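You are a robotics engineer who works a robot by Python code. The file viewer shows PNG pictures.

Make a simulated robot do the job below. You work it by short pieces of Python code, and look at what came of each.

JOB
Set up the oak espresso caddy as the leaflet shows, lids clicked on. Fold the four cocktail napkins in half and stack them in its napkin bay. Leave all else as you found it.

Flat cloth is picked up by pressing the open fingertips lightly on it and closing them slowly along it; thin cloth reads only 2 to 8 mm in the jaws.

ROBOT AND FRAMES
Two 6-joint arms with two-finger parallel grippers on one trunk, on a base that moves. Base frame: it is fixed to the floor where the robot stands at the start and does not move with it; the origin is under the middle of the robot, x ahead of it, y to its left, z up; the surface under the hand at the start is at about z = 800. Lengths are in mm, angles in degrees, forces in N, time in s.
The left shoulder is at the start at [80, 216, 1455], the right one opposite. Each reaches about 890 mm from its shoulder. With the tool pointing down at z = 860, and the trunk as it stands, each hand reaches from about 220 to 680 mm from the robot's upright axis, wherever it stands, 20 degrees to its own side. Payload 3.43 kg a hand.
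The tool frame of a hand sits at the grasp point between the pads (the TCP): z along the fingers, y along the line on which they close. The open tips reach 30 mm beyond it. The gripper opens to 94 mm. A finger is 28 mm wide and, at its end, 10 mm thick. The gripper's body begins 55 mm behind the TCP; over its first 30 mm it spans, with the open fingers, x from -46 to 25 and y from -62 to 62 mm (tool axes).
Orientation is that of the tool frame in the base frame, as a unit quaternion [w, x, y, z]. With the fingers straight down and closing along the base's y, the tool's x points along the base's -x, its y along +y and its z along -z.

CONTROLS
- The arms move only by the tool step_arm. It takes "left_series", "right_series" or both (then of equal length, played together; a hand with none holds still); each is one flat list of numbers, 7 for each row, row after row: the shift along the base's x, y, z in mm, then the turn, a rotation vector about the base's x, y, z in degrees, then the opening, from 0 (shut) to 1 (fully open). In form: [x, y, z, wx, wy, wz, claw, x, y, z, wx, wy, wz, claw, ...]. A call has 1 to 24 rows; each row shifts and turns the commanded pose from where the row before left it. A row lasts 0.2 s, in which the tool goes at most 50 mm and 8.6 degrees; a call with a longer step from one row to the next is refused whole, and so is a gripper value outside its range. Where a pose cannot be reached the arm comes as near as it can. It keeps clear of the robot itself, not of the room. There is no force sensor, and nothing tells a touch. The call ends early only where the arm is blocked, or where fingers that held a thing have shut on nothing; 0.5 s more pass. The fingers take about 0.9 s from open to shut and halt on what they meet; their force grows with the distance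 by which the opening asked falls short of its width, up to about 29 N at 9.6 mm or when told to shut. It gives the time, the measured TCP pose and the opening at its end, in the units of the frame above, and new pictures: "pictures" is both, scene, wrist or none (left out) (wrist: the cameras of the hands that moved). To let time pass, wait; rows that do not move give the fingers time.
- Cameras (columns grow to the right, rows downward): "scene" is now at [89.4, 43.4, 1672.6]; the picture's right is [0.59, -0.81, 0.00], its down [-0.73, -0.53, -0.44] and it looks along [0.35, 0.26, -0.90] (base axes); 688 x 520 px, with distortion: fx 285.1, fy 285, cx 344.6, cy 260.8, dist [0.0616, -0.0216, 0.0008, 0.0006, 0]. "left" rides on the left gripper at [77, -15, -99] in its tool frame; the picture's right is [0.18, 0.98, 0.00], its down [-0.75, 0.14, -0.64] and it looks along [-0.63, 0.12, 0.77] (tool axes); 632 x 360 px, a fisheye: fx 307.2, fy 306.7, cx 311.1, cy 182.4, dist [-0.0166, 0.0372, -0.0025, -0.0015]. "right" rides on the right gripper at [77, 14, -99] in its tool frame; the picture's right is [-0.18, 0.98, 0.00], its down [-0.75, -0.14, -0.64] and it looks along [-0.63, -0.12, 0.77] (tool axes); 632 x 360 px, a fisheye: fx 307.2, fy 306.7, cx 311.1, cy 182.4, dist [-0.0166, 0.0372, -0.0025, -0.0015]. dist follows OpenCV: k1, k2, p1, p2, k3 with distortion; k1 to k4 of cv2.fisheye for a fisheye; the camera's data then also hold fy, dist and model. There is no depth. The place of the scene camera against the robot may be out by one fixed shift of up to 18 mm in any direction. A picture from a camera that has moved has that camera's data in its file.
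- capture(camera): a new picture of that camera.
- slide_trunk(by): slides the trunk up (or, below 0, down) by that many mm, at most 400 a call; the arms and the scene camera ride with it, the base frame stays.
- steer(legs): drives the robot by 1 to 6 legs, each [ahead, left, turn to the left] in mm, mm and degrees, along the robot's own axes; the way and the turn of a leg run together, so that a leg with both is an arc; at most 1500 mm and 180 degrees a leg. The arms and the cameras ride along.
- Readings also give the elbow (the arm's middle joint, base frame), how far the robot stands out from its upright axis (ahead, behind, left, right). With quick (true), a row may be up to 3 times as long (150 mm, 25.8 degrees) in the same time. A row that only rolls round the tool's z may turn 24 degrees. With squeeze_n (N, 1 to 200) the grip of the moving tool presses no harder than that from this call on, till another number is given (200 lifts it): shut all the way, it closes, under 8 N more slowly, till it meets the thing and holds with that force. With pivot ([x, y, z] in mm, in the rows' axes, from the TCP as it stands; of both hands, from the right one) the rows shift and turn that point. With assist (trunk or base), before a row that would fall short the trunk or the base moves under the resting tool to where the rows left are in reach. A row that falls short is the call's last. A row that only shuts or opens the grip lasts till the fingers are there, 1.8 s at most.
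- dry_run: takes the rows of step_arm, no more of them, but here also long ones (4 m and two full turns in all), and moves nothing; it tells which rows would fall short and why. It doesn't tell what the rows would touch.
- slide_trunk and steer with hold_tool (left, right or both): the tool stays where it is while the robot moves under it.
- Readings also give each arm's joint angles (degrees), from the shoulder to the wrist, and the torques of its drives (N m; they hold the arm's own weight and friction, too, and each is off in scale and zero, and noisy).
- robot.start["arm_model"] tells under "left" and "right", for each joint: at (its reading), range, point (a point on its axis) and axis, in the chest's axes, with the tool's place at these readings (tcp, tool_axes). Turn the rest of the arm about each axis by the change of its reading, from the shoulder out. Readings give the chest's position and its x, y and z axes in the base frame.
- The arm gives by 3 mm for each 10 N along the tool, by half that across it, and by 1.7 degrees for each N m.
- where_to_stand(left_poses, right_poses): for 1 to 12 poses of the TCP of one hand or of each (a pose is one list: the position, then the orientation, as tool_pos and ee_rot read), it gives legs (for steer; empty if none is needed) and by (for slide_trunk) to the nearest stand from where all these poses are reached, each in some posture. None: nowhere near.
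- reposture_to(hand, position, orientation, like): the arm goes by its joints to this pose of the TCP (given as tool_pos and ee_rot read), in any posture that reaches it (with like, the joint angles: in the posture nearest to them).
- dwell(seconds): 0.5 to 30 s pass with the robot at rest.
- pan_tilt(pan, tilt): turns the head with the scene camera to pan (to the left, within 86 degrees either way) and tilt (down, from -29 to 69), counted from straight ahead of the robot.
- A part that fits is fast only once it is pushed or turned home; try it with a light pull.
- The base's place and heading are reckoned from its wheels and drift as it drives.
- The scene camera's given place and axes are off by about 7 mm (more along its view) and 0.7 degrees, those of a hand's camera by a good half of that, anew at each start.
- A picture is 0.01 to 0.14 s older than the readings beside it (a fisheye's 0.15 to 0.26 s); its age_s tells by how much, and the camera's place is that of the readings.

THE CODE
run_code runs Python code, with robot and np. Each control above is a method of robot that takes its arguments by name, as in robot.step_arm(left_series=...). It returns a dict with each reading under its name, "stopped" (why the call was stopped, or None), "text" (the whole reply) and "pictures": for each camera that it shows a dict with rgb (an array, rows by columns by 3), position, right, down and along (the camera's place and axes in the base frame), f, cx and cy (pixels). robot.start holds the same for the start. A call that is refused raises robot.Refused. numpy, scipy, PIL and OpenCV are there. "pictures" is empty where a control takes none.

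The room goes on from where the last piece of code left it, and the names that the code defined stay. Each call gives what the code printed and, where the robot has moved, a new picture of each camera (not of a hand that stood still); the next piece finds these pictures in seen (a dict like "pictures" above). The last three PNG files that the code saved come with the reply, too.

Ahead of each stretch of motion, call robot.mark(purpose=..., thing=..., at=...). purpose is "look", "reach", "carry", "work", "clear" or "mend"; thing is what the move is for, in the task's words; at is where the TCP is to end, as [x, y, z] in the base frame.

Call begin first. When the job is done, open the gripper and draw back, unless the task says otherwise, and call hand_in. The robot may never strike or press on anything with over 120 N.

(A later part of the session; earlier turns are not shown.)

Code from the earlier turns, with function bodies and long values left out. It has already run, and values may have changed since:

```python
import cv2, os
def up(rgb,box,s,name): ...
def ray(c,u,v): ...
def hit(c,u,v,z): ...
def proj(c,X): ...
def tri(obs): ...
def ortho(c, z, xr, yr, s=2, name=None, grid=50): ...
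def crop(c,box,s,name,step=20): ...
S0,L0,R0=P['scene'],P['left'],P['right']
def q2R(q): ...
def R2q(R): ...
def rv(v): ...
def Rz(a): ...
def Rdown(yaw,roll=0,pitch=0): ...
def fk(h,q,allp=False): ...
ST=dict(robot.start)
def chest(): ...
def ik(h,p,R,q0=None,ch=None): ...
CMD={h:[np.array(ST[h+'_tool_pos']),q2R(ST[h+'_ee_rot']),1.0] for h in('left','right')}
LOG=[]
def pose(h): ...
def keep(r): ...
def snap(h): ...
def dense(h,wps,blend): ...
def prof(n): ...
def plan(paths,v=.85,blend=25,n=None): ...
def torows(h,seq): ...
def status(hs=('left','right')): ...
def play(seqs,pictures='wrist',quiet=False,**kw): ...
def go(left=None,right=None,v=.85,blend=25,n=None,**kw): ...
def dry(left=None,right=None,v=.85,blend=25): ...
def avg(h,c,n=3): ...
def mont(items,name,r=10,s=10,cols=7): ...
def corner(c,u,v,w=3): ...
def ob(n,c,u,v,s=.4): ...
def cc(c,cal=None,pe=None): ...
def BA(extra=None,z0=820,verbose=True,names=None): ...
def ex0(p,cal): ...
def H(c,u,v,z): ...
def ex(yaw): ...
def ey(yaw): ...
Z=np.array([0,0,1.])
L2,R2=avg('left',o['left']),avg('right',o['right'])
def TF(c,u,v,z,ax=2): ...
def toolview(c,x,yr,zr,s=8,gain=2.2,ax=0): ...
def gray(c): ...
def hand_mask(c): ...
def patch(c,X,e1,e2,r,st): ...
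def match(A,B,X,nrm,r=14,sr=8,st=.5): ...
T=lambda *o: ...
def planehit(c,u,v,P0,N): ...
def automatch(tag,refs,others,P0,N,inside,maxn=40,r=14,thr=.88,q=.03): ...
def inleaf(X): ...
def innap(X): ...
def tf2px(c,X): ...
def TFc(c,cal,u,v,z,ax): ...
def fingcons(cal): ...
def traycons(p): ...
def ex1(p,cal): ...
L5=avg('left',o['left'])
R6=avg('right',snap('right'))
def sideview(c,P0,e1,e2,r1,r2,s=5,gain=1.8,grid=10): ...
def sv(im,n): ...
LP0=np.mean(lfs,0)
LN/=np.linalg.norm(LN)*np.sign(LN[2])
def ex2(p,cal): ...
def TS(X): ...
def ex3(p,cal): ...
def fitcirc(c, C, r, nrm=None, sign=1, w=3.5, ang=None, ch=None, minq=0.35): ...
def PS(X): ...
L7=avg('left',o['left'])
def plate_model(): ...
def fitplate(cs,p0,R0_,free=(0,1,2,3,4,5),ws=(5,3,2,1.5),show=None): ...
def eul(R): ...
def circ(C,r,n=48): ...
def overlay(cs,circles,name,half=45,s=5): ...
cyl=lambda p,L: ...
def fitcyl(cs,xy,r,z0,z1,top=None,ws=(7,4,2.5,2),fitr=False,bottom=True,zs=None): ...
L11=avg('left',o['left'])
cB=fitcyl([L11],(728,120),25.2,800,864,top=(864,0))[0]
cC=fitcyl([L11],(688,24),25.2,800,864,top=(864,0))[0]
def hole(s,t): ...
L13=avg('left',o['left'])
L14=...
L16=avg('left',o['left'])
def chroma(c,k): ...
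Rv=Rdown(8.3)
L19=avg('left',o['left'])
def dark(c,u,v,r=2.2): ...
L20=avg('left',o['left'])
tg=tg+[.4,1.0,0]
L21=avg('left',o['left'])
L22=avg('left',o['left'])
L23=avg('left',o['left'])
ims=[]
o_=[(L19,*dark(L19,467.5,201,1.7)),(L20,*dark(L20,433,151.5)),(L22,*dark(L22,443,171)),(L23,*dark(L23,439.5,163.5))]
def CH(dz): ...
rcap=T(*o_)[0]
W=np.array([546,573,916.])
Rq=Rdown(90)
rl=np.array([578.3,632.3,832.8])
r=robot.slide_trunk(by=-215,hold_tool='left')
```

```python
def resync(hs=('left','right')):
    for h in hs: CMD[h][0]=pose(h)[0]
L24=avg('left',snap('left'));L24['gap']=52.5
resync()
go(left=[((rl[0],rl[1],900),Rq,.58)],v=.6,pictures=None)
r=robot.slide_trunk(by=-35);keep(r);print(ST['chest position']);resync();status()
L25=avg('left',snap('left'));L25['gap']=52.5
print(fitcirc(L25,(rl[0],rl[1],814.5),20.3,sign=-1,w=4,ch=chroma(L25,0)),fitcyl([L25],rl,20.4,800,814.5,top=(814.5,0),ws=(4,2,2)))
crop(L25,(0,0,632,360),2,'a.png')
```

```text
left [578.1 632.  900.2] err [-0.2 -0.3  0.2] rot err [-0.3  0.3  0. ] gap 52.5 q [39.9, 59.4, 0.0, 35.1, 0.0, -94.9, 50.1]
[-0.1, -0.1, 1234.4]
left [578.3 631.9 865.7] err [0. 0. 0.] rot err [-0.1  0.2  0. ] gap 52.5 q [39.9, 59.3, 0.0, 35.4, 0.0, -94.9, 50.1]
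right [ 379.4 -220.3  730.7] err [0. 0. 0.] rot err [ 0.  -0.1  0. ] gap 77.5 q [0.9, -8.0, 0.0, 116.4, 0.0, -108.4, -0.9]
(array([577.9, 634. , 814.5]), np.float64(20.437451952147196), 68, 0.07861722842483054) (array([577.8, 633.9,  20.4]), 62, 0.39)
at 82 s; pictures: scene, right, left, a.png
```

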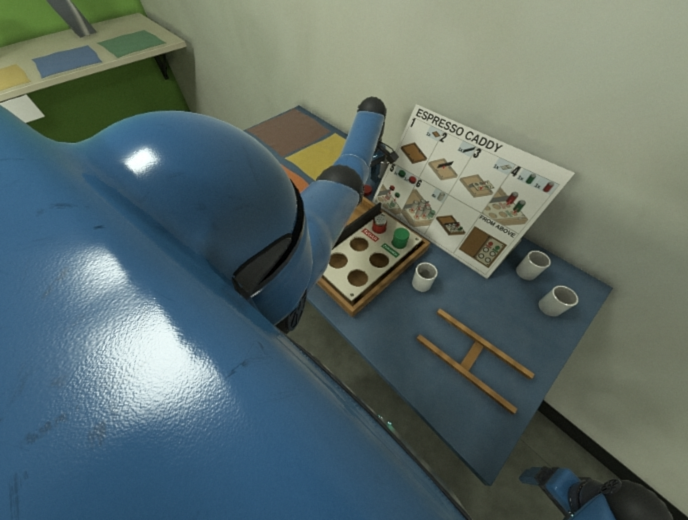

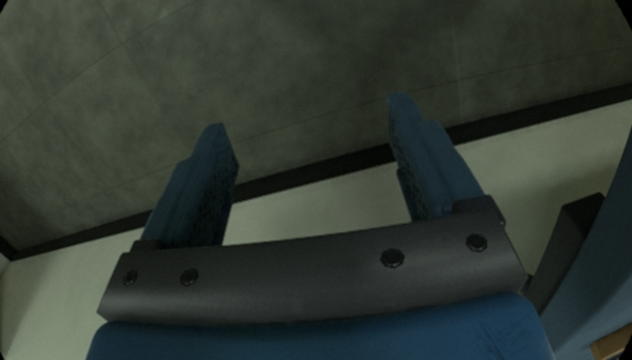

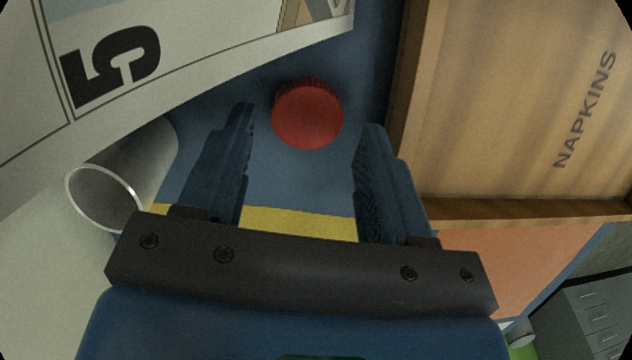

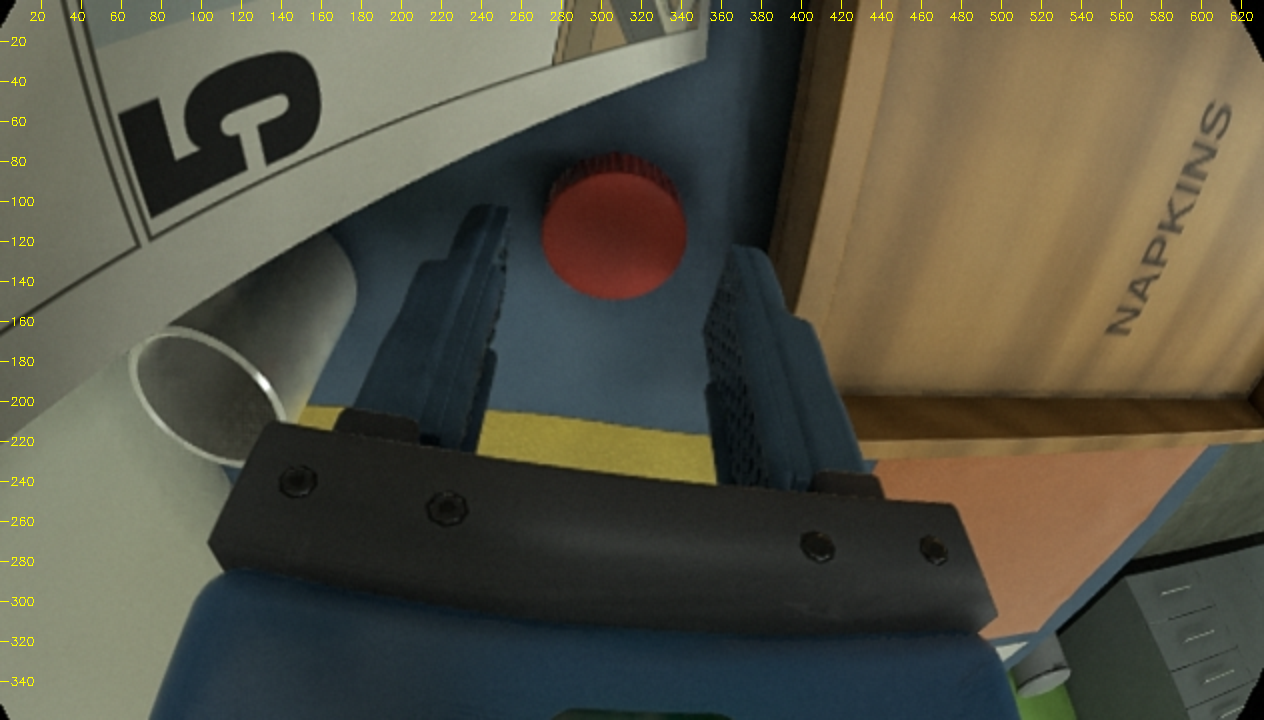

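```python
cD=fitcyl([L25],(678,665),25.2,800,864,top=(864,0),bottom=False,zs=(835,860))[0];print('cupD',cD,fitcirc(L25,(678,665,864),25,sign=0,w=6))
rl=np.array([577.8,634.2,832.6])
go(left=[(rl,Rq,.58)],n=4,pictures=None)
o=go(left=[(None,None,0)],n=1,pictures='wrist');L26=avg('left',o['left']);L26['gap']=ST['left_finger_gap']
robot.mark(purpose="carry",thing="red lid",at=[rcap[0],rcap[1],906])
keep(robot.slide_trunk(by=150));resync();status()
o=go(left=[((500,480,940),Rdown(15),0),((482.5,449.8,926),Rv,0)],v=.8,blend=25)
L27=avg('left',o['left']);L27['gap']=ST['left_finger_gap']
lh=fitcirc(L27,L27['tp']+[.6,.2,-18.3],20.4,sign=-1,w=2,ch=chroma(L27,0));lo=lh[0]-L27['tp'];print('lid in hand',lo,lh[1:])
sv(np.hstack([toolview(c,20,(-30,30),(-10,90),8,1.5) for c in(L20,L27)]),'a.png')
```

```text
cupD [684.9 675.2  25.2] (array([484.9, 919.1, 864. ]), np.float64(341.1062998376665), 21, 0.9116376156035244)
left [577.8 634.7 831.8] err [ 0.   0.5 -0.8] rot err [-0.2  0.2  0. ] gap 52.5 q [40.1, 62.1, 0.0, 23.6, 0.0, -86.0, 49.9]
left [577.8 633.9 831.4] err [ 0.  -0.3 -1.2] rot err [-0.2  0.3  0. ] gap 39.7 q [40.0, 62.1, 0.0, 23.6, -0.1, -86.0, 50.0]
left [578.  633.8 980.4] err [0. 0. 0.] rot err [-0.1  0.2  0. ] gap 39.7 q [40.0, 61.7, 0.0, 24.2, -0.1, -86.1, 50.0]
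right [ 379.2 -220.5  879.4] err [0. 0. 0.] rot err [ 0. -0.  0.] gap 77.5 q [0.9, -8.1, 0.0, 116.2, 0.0, -108.2, -0.9]
left [482.  450.3 927.4] err [-0.5  0.5  1.4] rot err [ 0.  -0.1  0.1] gap 39.7 q [30.3, 19.3, 0.0, 91.4, 0.0, -110.6, -21.8]
lid in hand [ -1.1   0.2 -18.3] (np.float64(20.781852913118986), 23, 0.11218518934483868)
at 90 s; pictures: scene, right, left, a.png
```

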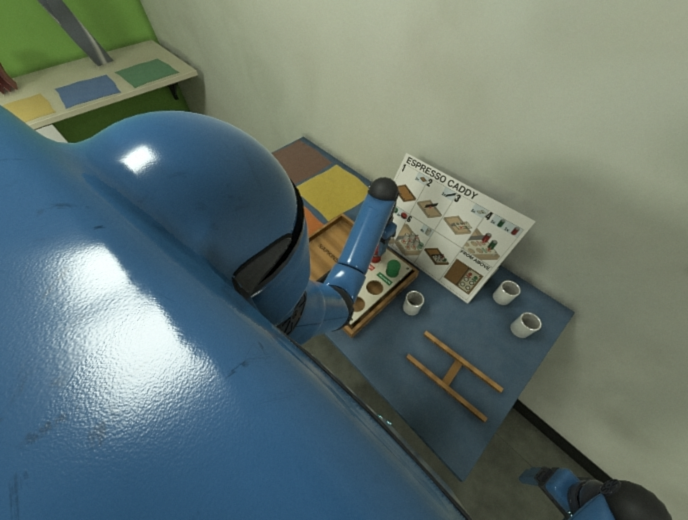

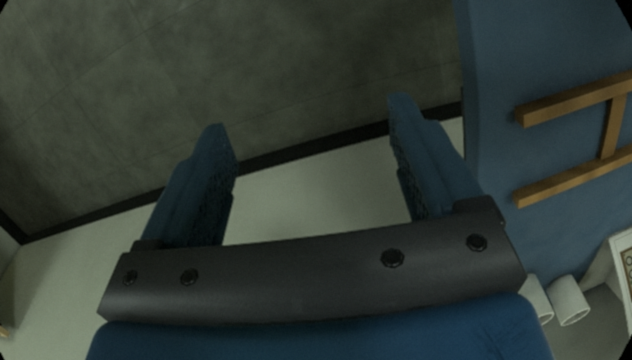

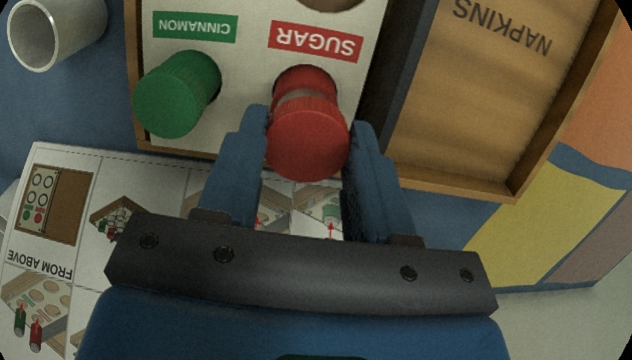

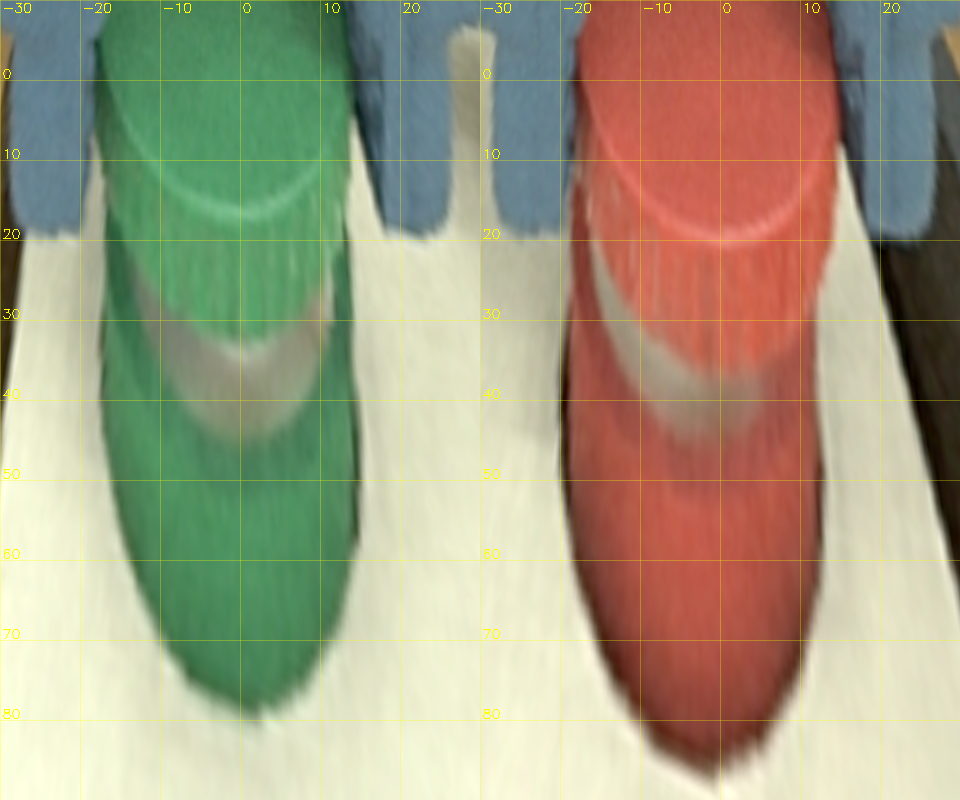

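```python
tg=np.array([484.8,448.9,0])
robot.mark(purpose="work",thing="red lid",at=[tg[0],tg[1],904])
go(left=[(tg+Z*918,None,0),(tg+Z*908,None,0)],n=5,blend=5,pictures=None);print(ST['left_joint torques'])
if ST['left_tool_pos'][2]<910.5:
    o=go(left=[(tg+Z*893.5,None,0)],n=4);print(ST['left_joint torques'])
    L28=avg('left',o['left']);L28['gap']=39.7
    o=go(left=[(tg+Z*912,None,0)],n=3)
    L29=avg('left',o['left']);L29['gap']=39.7
    sv(np.hstack([np.clip(cv2.resize(c['rgb'][55:145,258:358],None,fx=5.3,fy=5.3,interpolation=cv2.INTER_CUBIC)*1.5,0,255).astype(np.uint8) for c in(L27,L28,L29)]),'a.png')
```

```text
left [484.6 449.2 909. ] err [-0.2  0.3  1. ] rot err [0.  0.  0.2] gap 39.7 q [30.0, 19.0, 0.0, 88.5, 0.0, -107.4, -21.5]
[-0.18, 12.84, 0.66, 7.62, 0.16, 0.0, -0.06]
left [484.3 449.6 905.4] err [-0.5  0.7 11.9] rot err [ 0.4 -0.2  0.2] gap 39.7 q [30.0, 19.1, 0.0, 87.3, -0.2, -106.3, -21.5]
[-0.53, 6.03, 0.44, 1.82, 0.36, 0.37, -0.11]
left [484.2 449.2 912.8] err [-0.6  0.3  0.8] rot err [0.  0.  0.2] gap 39.7 q [30.0, 19.0, 0.0, 89.2, 0.0, -108.2, -21.5]
at 93 s; pictures: scene, left, a.png
```

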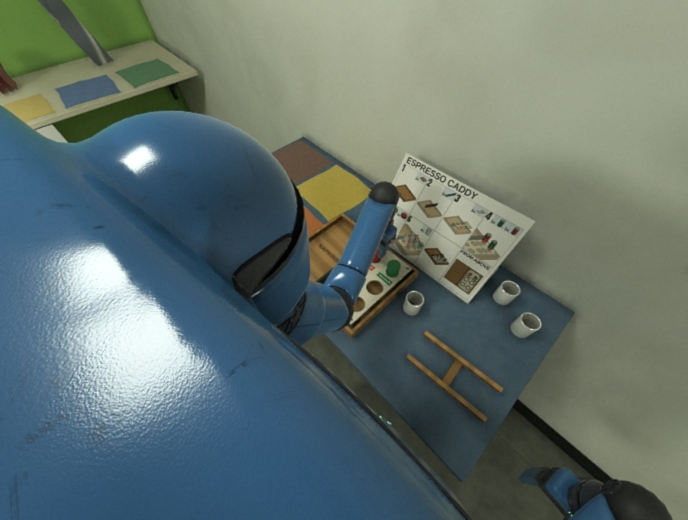

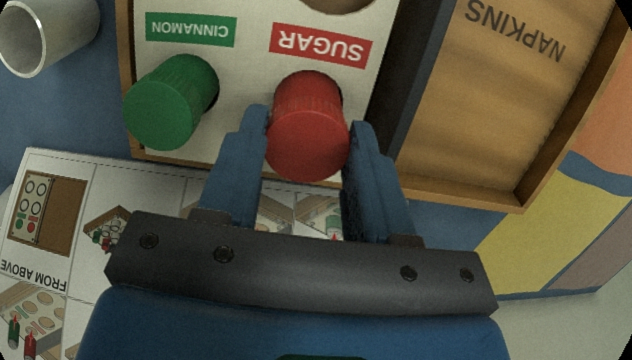

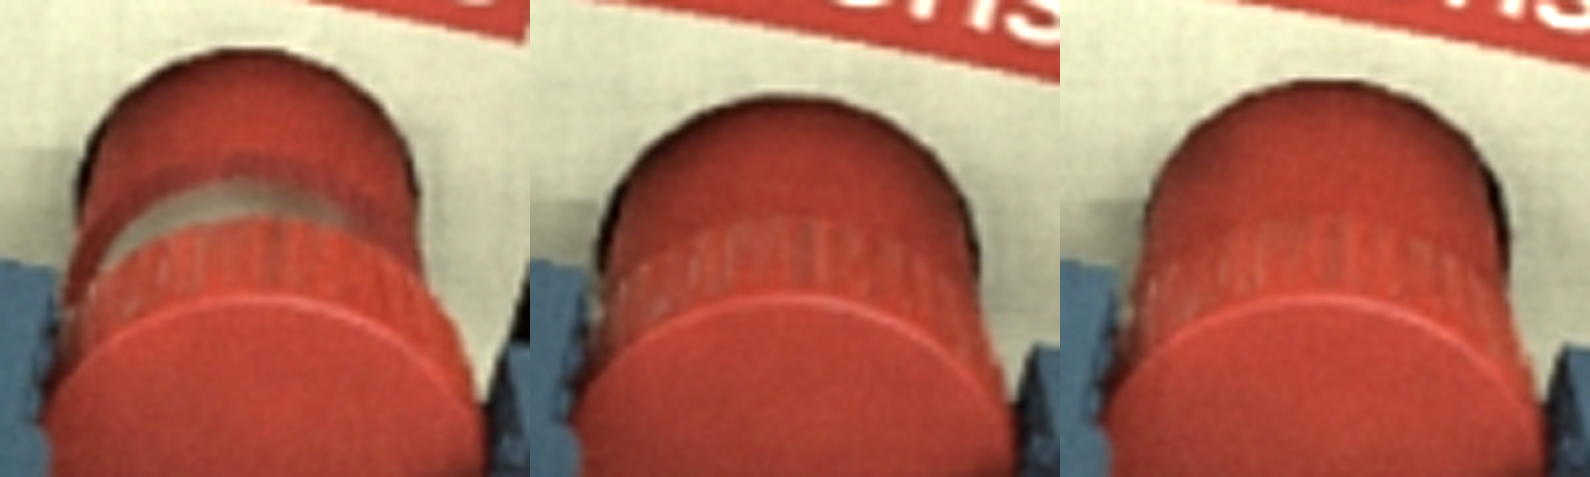

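```python
for u,v in[(131,211),(104,271),(475,252),(498,306),(110,286),(490,316),(75,358),(508,358)]: print((u,v),TF(L0,u,v,25,0),TF(L0,u,v,20,0))
pl_,Rl_=L5['tp'],L5['tR']
sv(np.hstack([sideview(R6,pl_+Rl_[:,1]*y,-Rl_[:,0],-Rl_[:,2],(-120,80),(-40,260),3.2,2.,20) for y in(-48,0)]),'a.png')
for c,u,v in[(L14,181,77),(L14,148,208),(L11,381,81),(L0,81,146),(L0,49,350),(L2,64,238),(L2,203,96.5)]: print(TS(planehit(c,u,v,LP0,LN)))
print('wing',TS(H(L11,309,208,800)))
print(fitcyl([L11,L14,L19],cB,25.2,800,864,top=(864,0),ws=(4,2.5,2)),fitcyl([L11,L14,L19],cC,25.2,800,864,top=(864,0),ws=(4,2.5,2)),fitcyl([L19,L20,L21,L27],(475.5,254.2),25.2,800,864,top=(864,0),ws=(4,2.5,2)))
for z in(863,864,865,866): print(z,[fitcirc(c,(476,254,z),25,sign=-1,w=3)[:2] for c in(L19,L21,L27,L7)])
```

```text
(131, 211) [ 25.  -46.8 -55.8] [ 20.  -50.  -51.6]
(104, 271) [ 25.  -46.2 -73.6] [ 20.  -49.2 -71.1]
(475, 252) [ 25.   45.6 -55.5] [ 20.   50.8 -51.3]
(498, 306) [ 25.   46.4 -73.3] [ 20.   51.7 -70.8]
(110, 286) [ 25.  -43.3 -76.7] [ 20.  -46.1 -74.4]
(490, 316) [ 25.   42.5 -76. ] [ 20.   47.4 -73.7]
(75, 358) [ 25.  -44.8 -93.1] [ 20.  -47.7 -92.3]
(508, 358) [ 25.   44.  -87.5] [ 20.   49.1 -86.2]
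[ 186.9 -355.   803.5]
[ 238.  -354.7  893.4]
[ 187.9 -355.9  805.1]
[ 187.3 -353.8  804.2]
[ 329.9 -350.9 1055.2]
[ 335.  -352.2 1064.1]
[ 187.2 -354.4  804. ]
wing [ 387.8 -350.   800. ]
(array([735.2, 115. ,  25.2]), 134, 0.41) (array([687.8,  22.1,  25.2]), 171, 0.76) (array([477.2, 252.7,  25.2]), 166, 0.61)
863 [(array([477., 254., 863.]), np.float64(26.57594992750029)), (array([476.6, 252.7, 863. ]), np.float64(26.605056714363364)), (array([476.6, 251.2, 863. ]), np.float64(26.505906301314514)), (array([476.8, 264.3, 863. ]), np.float64(27.09161559041648))]
864 [(array([476.5, 254.2, 864. ]), np.float64(26.419098775010266)), (array([476.1, 253.3, 864. ]), np.float64(26.431377740894508)), (array([476.2, 252.3, 864. ]), np.float64(26.344333934770997)), (array([475.9, 262.1, 864. ]), np.float64(27.007998260222813))]
865 [(array([475.9, 254.4, 865. ]), np.float64(26.259094813661484)), (array([475.7, 254. , 865. ]), np.float64(26.242361333957543)), (array([475.7, 253.4, 865. ]), np.float64(26.175991231243547)), (array([475.1, 259.8, 865. ]), np.float64(26.982492283180356))]
866 [(array([475.4, 254.6, 866. ]), np.float64(26.117520591998208)), (array([475.3, 254.6, 866. ]), np.float64(26.066921502687414)), (array([475.3, 254.4, 866. ]), np.float64(26.03624554036281)), (array([474.1, 257.2, 866. ]), np.float64(26.74411346224955))]
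at 93 s; pictures: a.png
```

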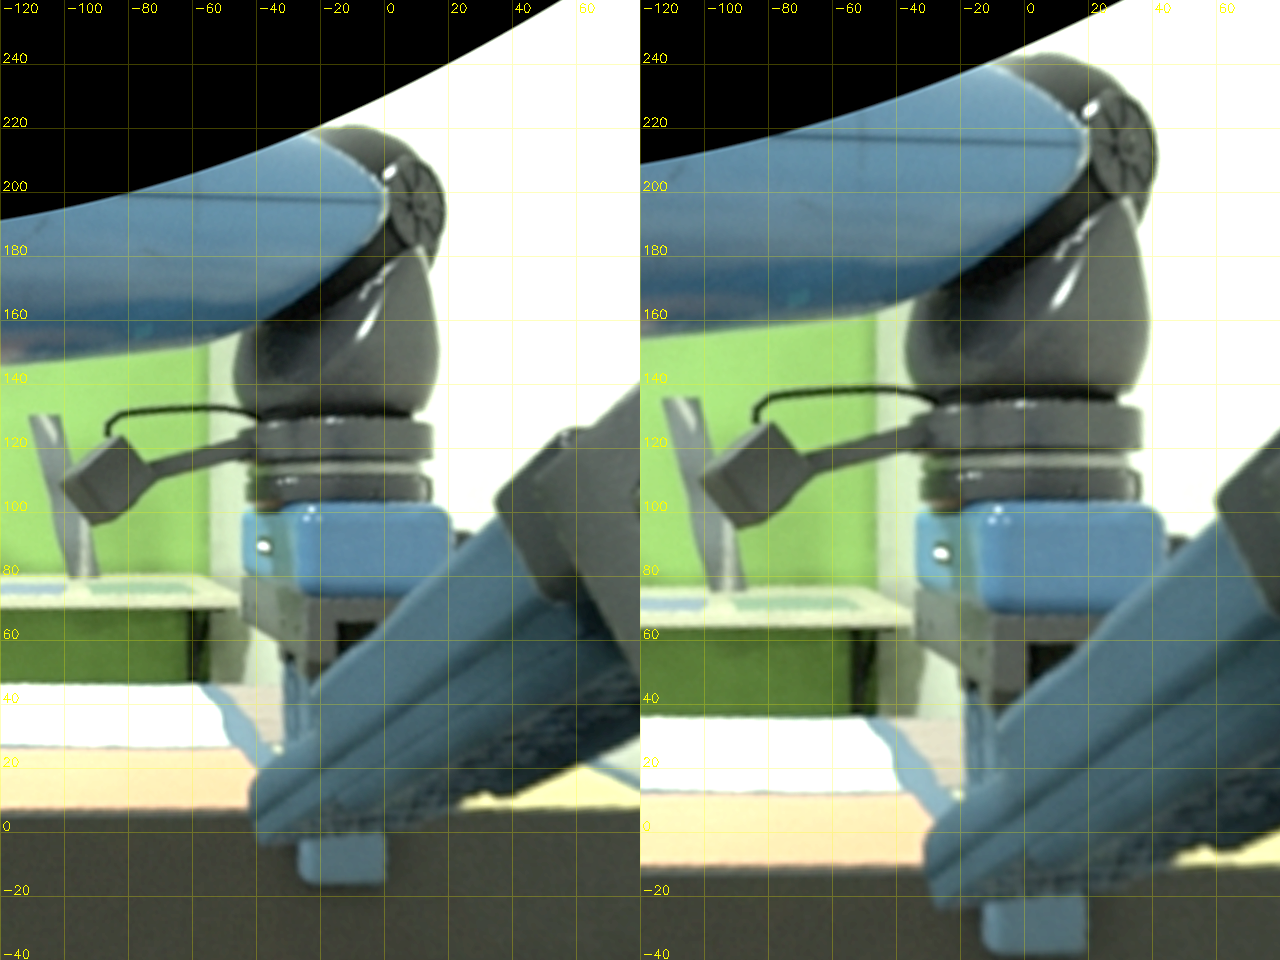

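```python
cB=fitcyl([L11,L14,L19],(735,117),25.8,800,866,top=(866,.2),ws=(4,2.5,2))[0];cC=fitcyl([L11,L14,L19],cC,25.8,800,866,top=(866,.2),ws=(4,2.5,2))[0];cA=np.array([475.3,254.5]);print(cB,cC)
Rc=Rdown(8.3,0,-27)
def cupg(xy,z0=800,R=None): 
    R=Rc if R is None else R
    return np.array([xy[0],xy[1],z0+56.])-R[:,2]*19
print(ik('left',cupg(cB),Rc),ik('left',cupg(cC),Rc),ik('left',cupg(hole(-82,38),812),Rc),ik('left',cupg(hole(-82,38),895),Rc),ik('left',cupg(hole(-82,-38),812),Rc))
robot.mark(purpose="clear",thing="red lid",at=[tg[0],tg[1],940])
go(left=[(tg+Z*904.3,None,0)],n=2,pictures=None)
go(left=[(None,None,.56)],n=1,pictures=None,quiet=True)
robot.mark(purpose="reach",thing="espresso cup",at=list(cupg(cB)))
o=go(left=[(tg+Z*940,None,.56),((520,250,950),Rdown(8.3,0,-15),.68),((600,100,935),Rc,.7),(cupg(cB)+[-25,-3,38],Rc,.7)],blend=45)
L30=avg('left',o['left']);L30['gap']=ST['left_finger_gap']
print(fitcyl([L30],cB,25.8,800,866,top=(866,.2),ws=(5,2.5,2)),fitcirc(L30,(cB[0],cB[1],866),26,sign=-1,w=3))
print(fitcyl([L30],cC,25.8,800,866,top=(866,.2),ws=(5,2.5,2)),fitcirc(L30,(cC[0],cC[1],866),26,sign=-1,w=3))
```

```text
[735.6 115.   25.8] [686.4  21.6  25.8]
(array([-11.8,  38.5,   0. ,  45.8, -10.5, -59.1,  23.4]), 0.0) (array([-22.4,  33.5,   0. ,  54.6, -14.8, -65.2,  34.3]), 0.0) (array([ 54.5, -18.1,   0. , 121.7,  19.2, -84.5, -44.8]), 0.0) (array([ 54.5, -14.3,   0. , 134.2,  19.4, -99.9, -39.4]), 0.0) (array([ 38.6, -26.1,   0. , 127.1,  13.6, -77.7, -30.5]), 0.0)
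left [484.9 449.6 905.6] err [0.1 0.7 1.3] rot err [0.  0.  0.2] gap 39.7 q [30.0, 18.9, 0.0, 88.0, 0.0, -106.9, -21.5]
left [701.8 111.2 912.6] err [-0.3  0.5  1.7] rot err [0.1 0.2 0.1] gap 65.5 q [-12.6, 32.1, 0.0, 64.3, -9.9, -71.4, 22.1]
(array([734.7, 119.8,  25.8]), 62, 0.54) (array([732. , 119.1, 866. ]), np.float64(26.299809393744805), 52, 0.17522161871245245)
(array([686.5,  22.9,  25.8]), 27, 0.3) (array([686.5,  22.8, 866. ]), np.float64(26.197756566074045), 43, 0.08609524620668552)
at 98 s; pictures: scene, left
```

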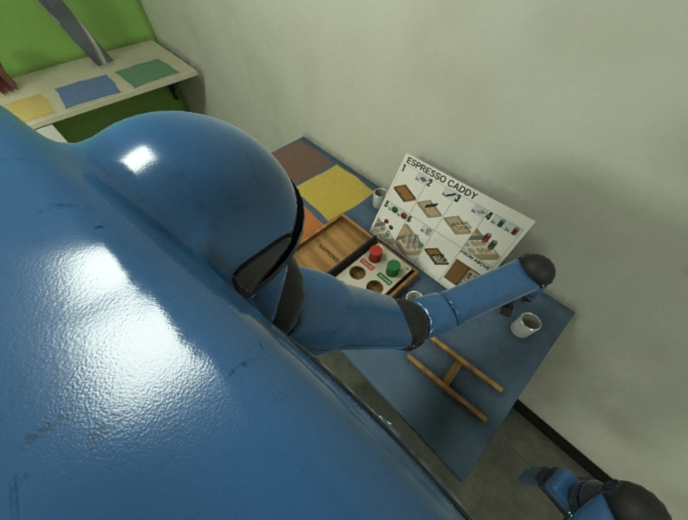

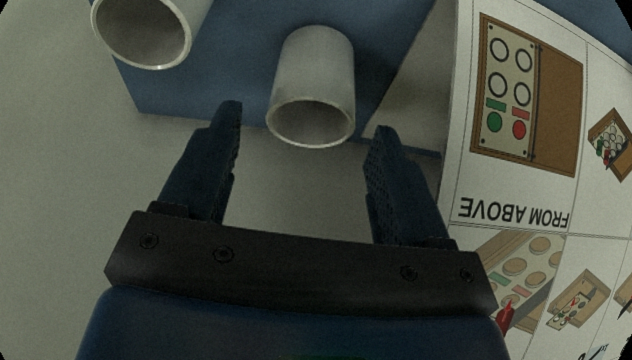

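```python
CMD['left'][0]=CMD['left'][0]+[-.3,.5,1.3]
cB=np.array([733.2,119.4])
go(left=[(cupg(cB),Rc,.7)],n=5,pictures=None)
o=go(left=[(None,None,0)],n=1,pictures='wrist');L31=avg('left',o['left']);L31['gap']=ST['left_finger_gap']
a=fitcyl([L31],cB,25.8,800,866,ws=(4,2.5,2),zs=(803,835));b=fitcirc(L31,(cB[0],cB[1],866),26,sign=-1,w=3,ang=np.r_[-50:50:3,130:240:3]);print(a,b)
sv(overlay([L31],cyl(a[0],[(800,25.8),(866,26)]),None),'a.png')
```

```text
left [724.6 118.8 872.7] err [-0.1  0.6 -0.2] rot err [0.1 0.3 0.1] gap 65.5 q [-11.3, 37.7, 0.0, 47.3, -10.3, -60.1, 22.9]
left [724.7 118.5 873.2] err [0.  0.3 0.3] rot err [0.2 0.2 0.1] gap 50.4 q [-11.4, 37.8, 0.0, 47.2, -10.4, -60.1, 22.9]
(array([734.4, 119.9,  25.8]), 42, 0.34) (array([733.3, 119.9, 866. ]), np.float64(25.66137974145139), 36, 0.2624695845699847)
at 101 s; pictures: scene, left, a.png
```

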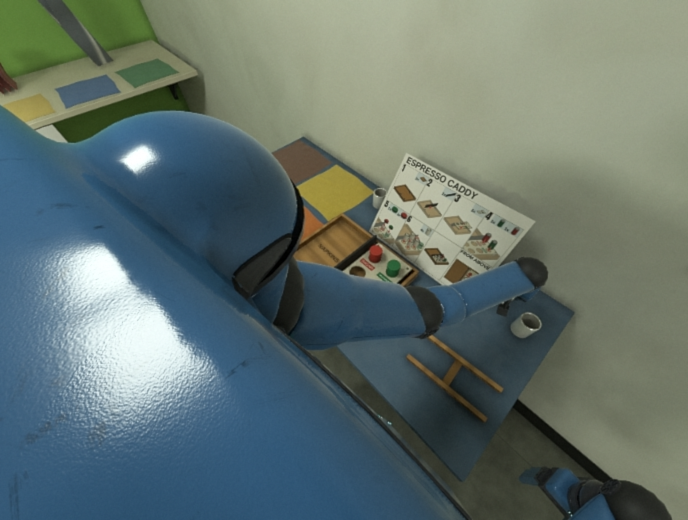

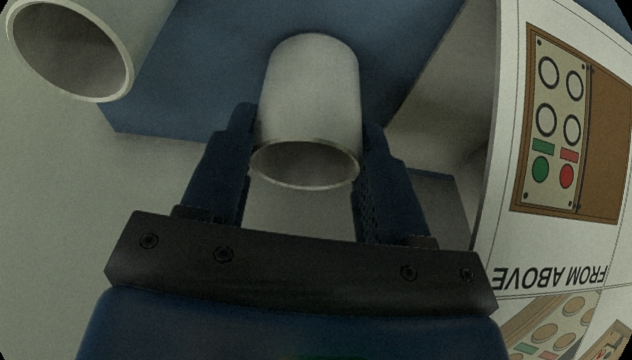

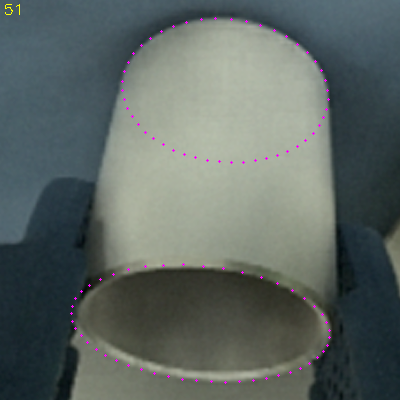

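```python
PC=np.array([406.6,400.1,844.5])
off=L31['tp']-np.array([733.8,119.9,800]);h1=hole(-82,38)
pl=np.r_[h1[:2],0]+off*[1,1,0]
robot.mark(purpose="carry",thing="espresso cup",at=[pl[0],pl[1],off[2]+812])
path=[(L31['tp']+[-15,-2,45],None,0),((600,110,962),None,0),((370,320,958),None,0),(pl+Z*945,None,0),(pl+Z*(off[2]+854),None,0)]
dry(left=path,blend=35)
o=go(left=path,blend=35)
L32=avg('left',o['left']);L32['gap']=ST['left_finger_gap']
def cupcheck(c,h,off):
    sc=c['tp']-off;hh=fitcirc(c,h,26.9,ang=np.arange(135,245,3),w=2.5)
    bb=fitcirc(c,sc,25.6,ang=np.arange(140,240,3),w=1.8,sign=-1)
    # centre from the near arc with the known radius
    hc_=hh[0][:2]-ex(8.3)[:2]*(hh[1]-26.9);bc=bb[0][:2]-ex(8.3)[:2]*(bb[1]-25.6)
    print('cup',sc,'seen',bc,round(bb[1],1),bb[2],'hole',h,'seen',hc_,round(hh[1],1),hh[2])
    sv(overlay([c],cyl(sc,[(sc[2],25.6),(sc[2]+66,25.8)])+[(h,26.9)],None),'a.png')
    return hc_-bc
print(cupcheck(L32,h1,off))
```

```text
left hand would fall short: row 14, 15, 16, 17 (row 14: the arm would meet the robot's body; short by 40.0 mm and 0.0 degrees; the last pose is in reach with the trunk moved by -100.0 mm; with assist the robot looks for a place from which the rows are in reach)
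STOPPED stopped in row 6 (left hand): the held thing left the tool; the commanded pose is now the measured one t: 102.1
left_tool_pos: [577.0, 132.9, 961.9]
left_ee_rot: [0.235, -0.07, 0.969, 0.016]
left_finger_gap: 22.7
left_joint angles: [-13.4, 12.4, 0.0, 103.4, -9.7, -90.2, 19.4]
left_joint torques: [-0.53, 12.4, 0.6, 7.0, -0.05, 0.38, -0.04]
left_elbow: [191.0, 189.0, 1039.0]
right_tool_pos: [378.4, -219.6, 880.9]
right_ee_rot: [0.0, 0.0, 1.0, 0.0]
right_finger_gap: 77.5
right_joint angles: [0.9, -8.0, 0.0, 116.4, 0.0, -108.3, -0.8]
right_joint torques: [0.21, 6.25, -0.17, 6.5, 0.01, 0.11, 0.13]
right_elbow: [66.0, -215.0, 1021.0]
left joints allow a turn about the tool's z of: [190.0, -150.0]
trunk travel left (down, up): [-716.0, 124.0]
robot x, y, heading: [-1.6, -1.0, -0.1]
stands out: [600.0, 330.0, 300.0, 300.0]
chest position: [-1.1, 0.8, 1384.7]
chest axes: [[1.0, -0.0001, 0.0009], [0.0001, 1.0, -0.0006], [-0.0009, 0.0006, 1.0]]
head pan, tilt: [54.9, 55.0]
stopped in row 6 (left hand): the held thing left the tool; the commanded pose is now the measured one
left [577.  132.9 961.9] err [0. 0. 0.] rot err [0. 0. 0.] gap 22.7 q [-13.4, 12.4, 0.0, 103.4, -9.7, -90.2, 19.4]
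Traceback (most recent call last):
  File "code59", line 18, in <module>
    print(cupcheck(L32,h1,off))
          ~~~~~~~~^^^^^^^^^^^^
  File "code59", line 11, in cupcheck
    sc=c['tp']-off;hh=fitcirc(c,h,26.9,ang=np.arange(135,245,3),w=2.5)
                      ~~~~~~~^^^^^^^^^^^^^^^^^^^^^^^^^^^^^^^^^^^^^^^^^
  File "code31", line 17, in fitcirc
    j=G[:,2:-2].argmax(1)+2;q=G.max(1);ok=~bad;ok&=q>minq*np.percentile(q[ok],80)
                                                          ~~~~~~~~~~~~~^^^^^^^^^^
IndexError: index -1 is out of bounds for axis 0 with size 0
at 102 s; pictures: scene, left
```

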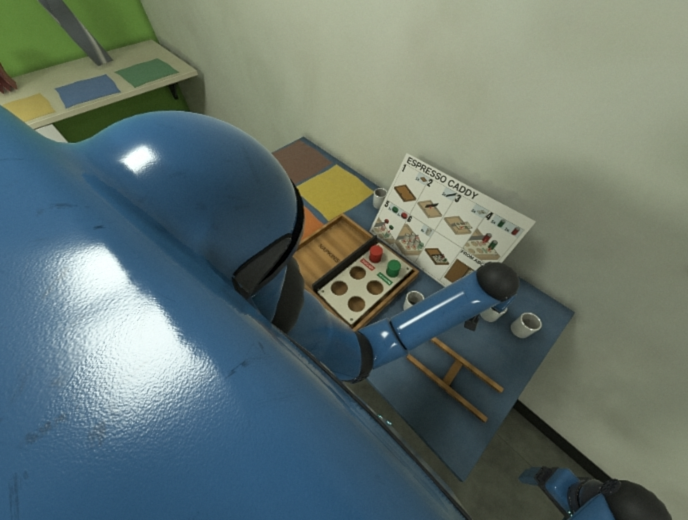

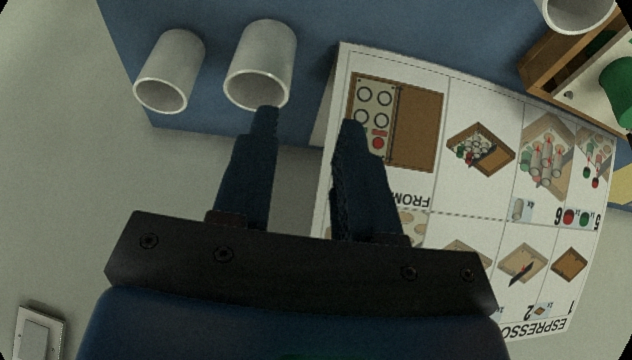

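```python
Lx=LOG[-1] if LOG[-1]['cam']=='left' else L32
keep(robot.dwell(seconds=1));status()
L33=avg('left',snap('left'));L33['gap']=ST['left_finger_gap'];S5=snap('scene');R9=snap('right')
crop(L33,(100,0,360,150),6,'a.png',10);crop(S5,(440,250,580,370),8,'b.png',10)
print(fitcyl([L33],(660,100),25.6,800,866,top=(866,.2),ws=(14,8,4,2)))
print(H(L33,257,89,866),H(L33,160,95,866))
```

```text
left [577.8 132.6 961.4] err [ 0.8 -0.3 -0.5] rot err [0. 0. 0.] gap 0.0 q [-13.4, 12.5, 0.0, 103.4, -9.7, -90.3, 19.4]
right [ 379.1 -220.   880.4] err [-0.1  0.5  1. ] rot err [ 0. -0.  0.] gap 77.5 q [0.8, -8.0, 0.0, 116.4, 0.0, -108.3, -0.8]
(array([656.7, 105.6,  25.6]), 59, 0.5)
[648.6 106.2 866. ] [683.3  24.1 866. ]
at 103 s; pictures: scene, left, a.png, b.png
```

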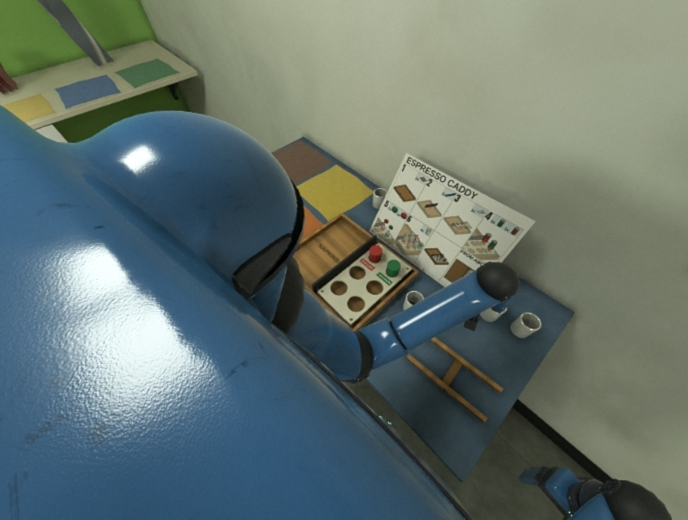

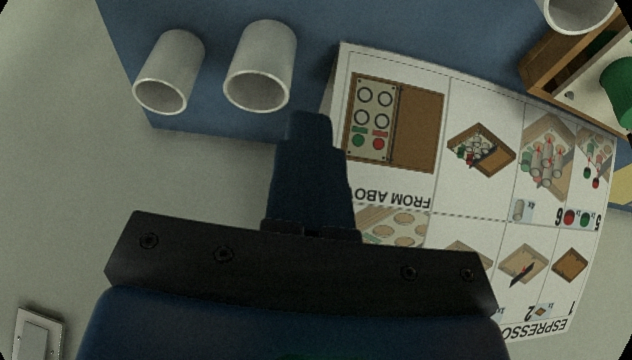

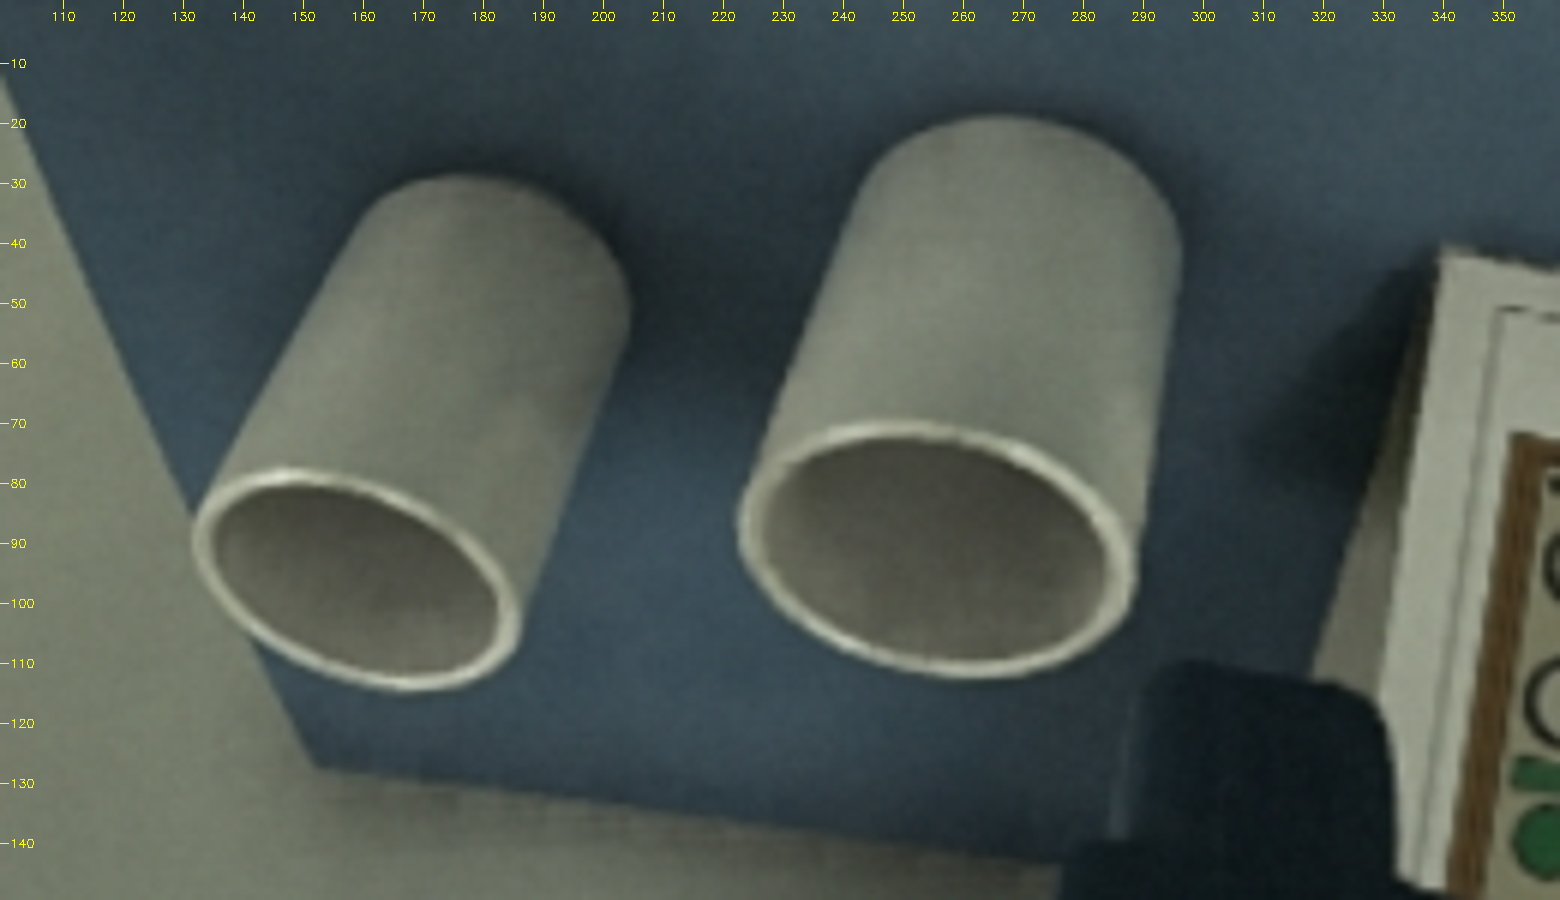

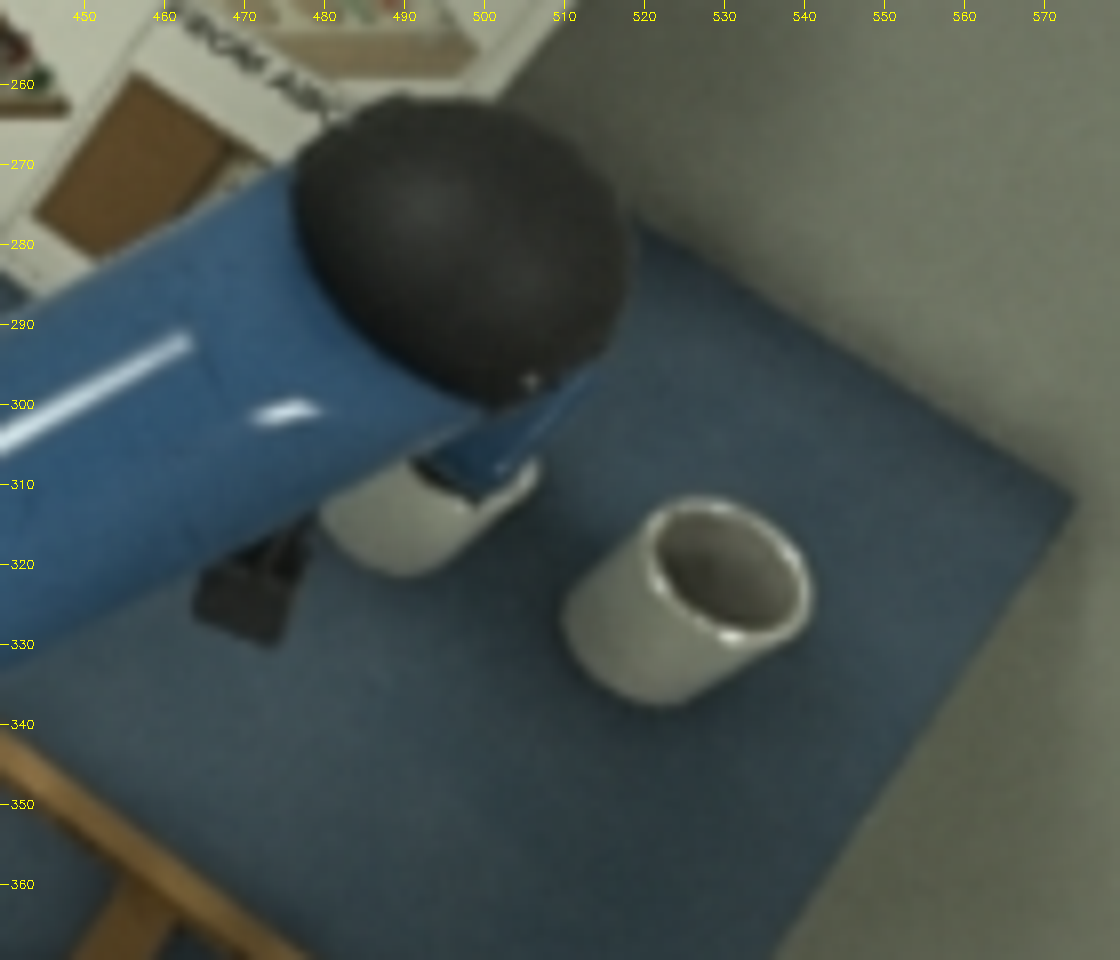

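```python
resync(['left'])
cB=fitcirc(L33,(650,106,866),26,sign=-1,w=4);print(cB,fitcirc(L33,(686,23,866),26,sign=-1,w=4),TS(planehit(L33,340,41,LP0,LN)))
cB=cB[0][:2]
Rc=Rdown(8.3,0,-13)
def cupg(xy,z0=800,R=None): 
    R=Rc if R is None else R
    return np.array([xy[0],xy[1],z0+56.])-R[:,2]*17
for p in(cupg(cB),cupg(cC),cupg(hole(-82,38),812),cupg(hole(-82,38),865),cupg(hole(-82,-38),812),cupg(hole(-82,-38),865),cupg((400,300),885),cupg(hole(0,-38),895)): print(p,*ik('left',p,Rc))
def dryp(h,wps):
    seq=[(np.array(w[0],float),w[1],0.5) for w in wps]
    print(robot.dry_run(**{h+'_series':[float(x) for r in torows(h,seq) for x in r]})['text'])
dryp('left',[(cupg(cB),Rc),((560,110,950),Rc),((370,320,955),Rc),(cupg(hole(-82,38),870),Rc),(cupg(hole(-82,38),812),Rc)])
dryp('left',[((370,320,955),Rc),(cupg(hole(-82,-38),870),Rc),(cupg(hole(-82,-38),812),Rc)])
```

```text
(array([653.7, 105.7, 866. ]), np.float64(26.332742790656216), 59, 0.09295747737665039) (array([687.4,  22. , 866. ]), np.float64(26.31474535064457), 65, 0.2817465832526942) [ 187.7 -355.6  804.9]
[649.9 105.1 872.6] [-12.6  31.    0.   61.9  -4.7 -80.7  21.1] 0.0
[682.6  21.  872.6] [-19.9  45.4   0.   35.9  -6.5 -69.9  29.8] 0.0
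[316.2 425.3 884.6] [ 46.8 -11.4   0.  119.2   8.1 -97.5 -36.7] 0.0
[316.2 425.3 937.6] [  46.8   -8.9    0.   126.8    8.4 -107.5  -35.2] 0.0
[327.2 350.1 884.6] [ 32.4 -17.9   0.  124.5   5.3 -94.8 -23.1] 0.0
[327.2 350.1 937.6] [  32.4  -15.4    0.   132.5    5.5 -105.1  -22.1] 0.0
[396.2 299.4 957.6] [  15.9   -7.     0.   129.     1.8 -109.1   -6.8] 0.0
[408.3 361.9 967.6] [  26.3   -1.     0.   124.7    4.3 -111.3  -16. ] 0.0
every row is in reach
left hand would fall short: row 3 (row 3: the arm would meet the robot's body; short by 22.0 mm and 0.0 degrees; the last pose is in reach with the trunk moved by -50.0 mm; with assist the robot looks for a place from which the rows are in reach)
at 103 s; pictures: scene
```

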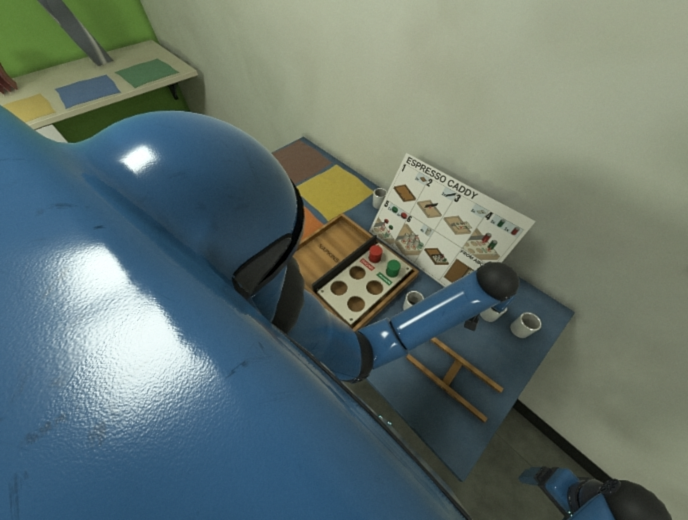

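```python
robot.mark(purpose="mend",thing="espresso cup",at=list(cupg(cB)))
s=plan({'left':[(cupg(cB)+[-8,0,45],Rc,.7),(cupg(cB),Rc,.7)]},n=10,blend=15)
s['left']=[(p,R,.7) for p,R,g in s['left']]
play(s,pictures=None)
o=go(left=[(None,None,0)],n=1,pictures='wrist');L34=avg('left',o['left']);L34['gap']=ST['left_finger_gap'];t0=ST['left_joint torques']
a=fitcyl([L34],cB,25.7,800,866,ws=(4,2.5,2),zs=(803,835));b=fitcirc(L34,(cB[0],cB[1],866),26,sign=-1,w=3,ang=np.r_[-50:50:3,130:240:3]);print(a,b)
robot.mark(purpose="carry",thing="espresso cup",at=list(cupg(hole(-82,38),812)))
o=go(left=[(cupg(cB)+[-3,0,16],None,0)],n=3);L35=avg('left',o['left']);L35['gap']=ST['left_finger_gap'];print(t0,ST['left_joint torques'])
sv(np.hstack([cv2.resize(c['rgb'][10:230,220:400],None,fx=4,fy=4,interpolation=cv2.INTER_CUBIC) for c in(L34,L35)]),'a.png')
```

```text
left [649.7 104.3 872.6] err [-0.2 -0.8  0. ] rot err [0.3 0.  0.2] gap 65.7 q [-12.8, 31.0, 0.0, 61.9, -5.0, -80.9, 21.5]
left [649.9 104.6 873.1] err [ 0.  -0.5  0.5] rot err [0.3 0.1 0.2] gap 51.0 q [-12.7, 31.1, 0.0, 61.9, -4.9, -81.0, 21.4]
(array([655.5, 106.3,  25.7]), 37, 0.17) (array([653.1, 105.4, 866. ]), np.float64(26.25994755647986), 49, 0.09985317380515113)
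left [646.9 104.6 888.6] err [ 0.  -0.5  0. ] rot err [0.3 0.1 0.2] gap 51.0 q [-12.8, 30.3, 0.0, 66.0, -5.0, -84.3, 21.2]
[-0.61, 16.19, 0.38, 6.95, 0.11, 0.14, -0.05] [0.45, 17.37, 0.27, 7.11, 0.08, 0.12, -0.09]
at 108 s; pictures: scene, left, a.png
```

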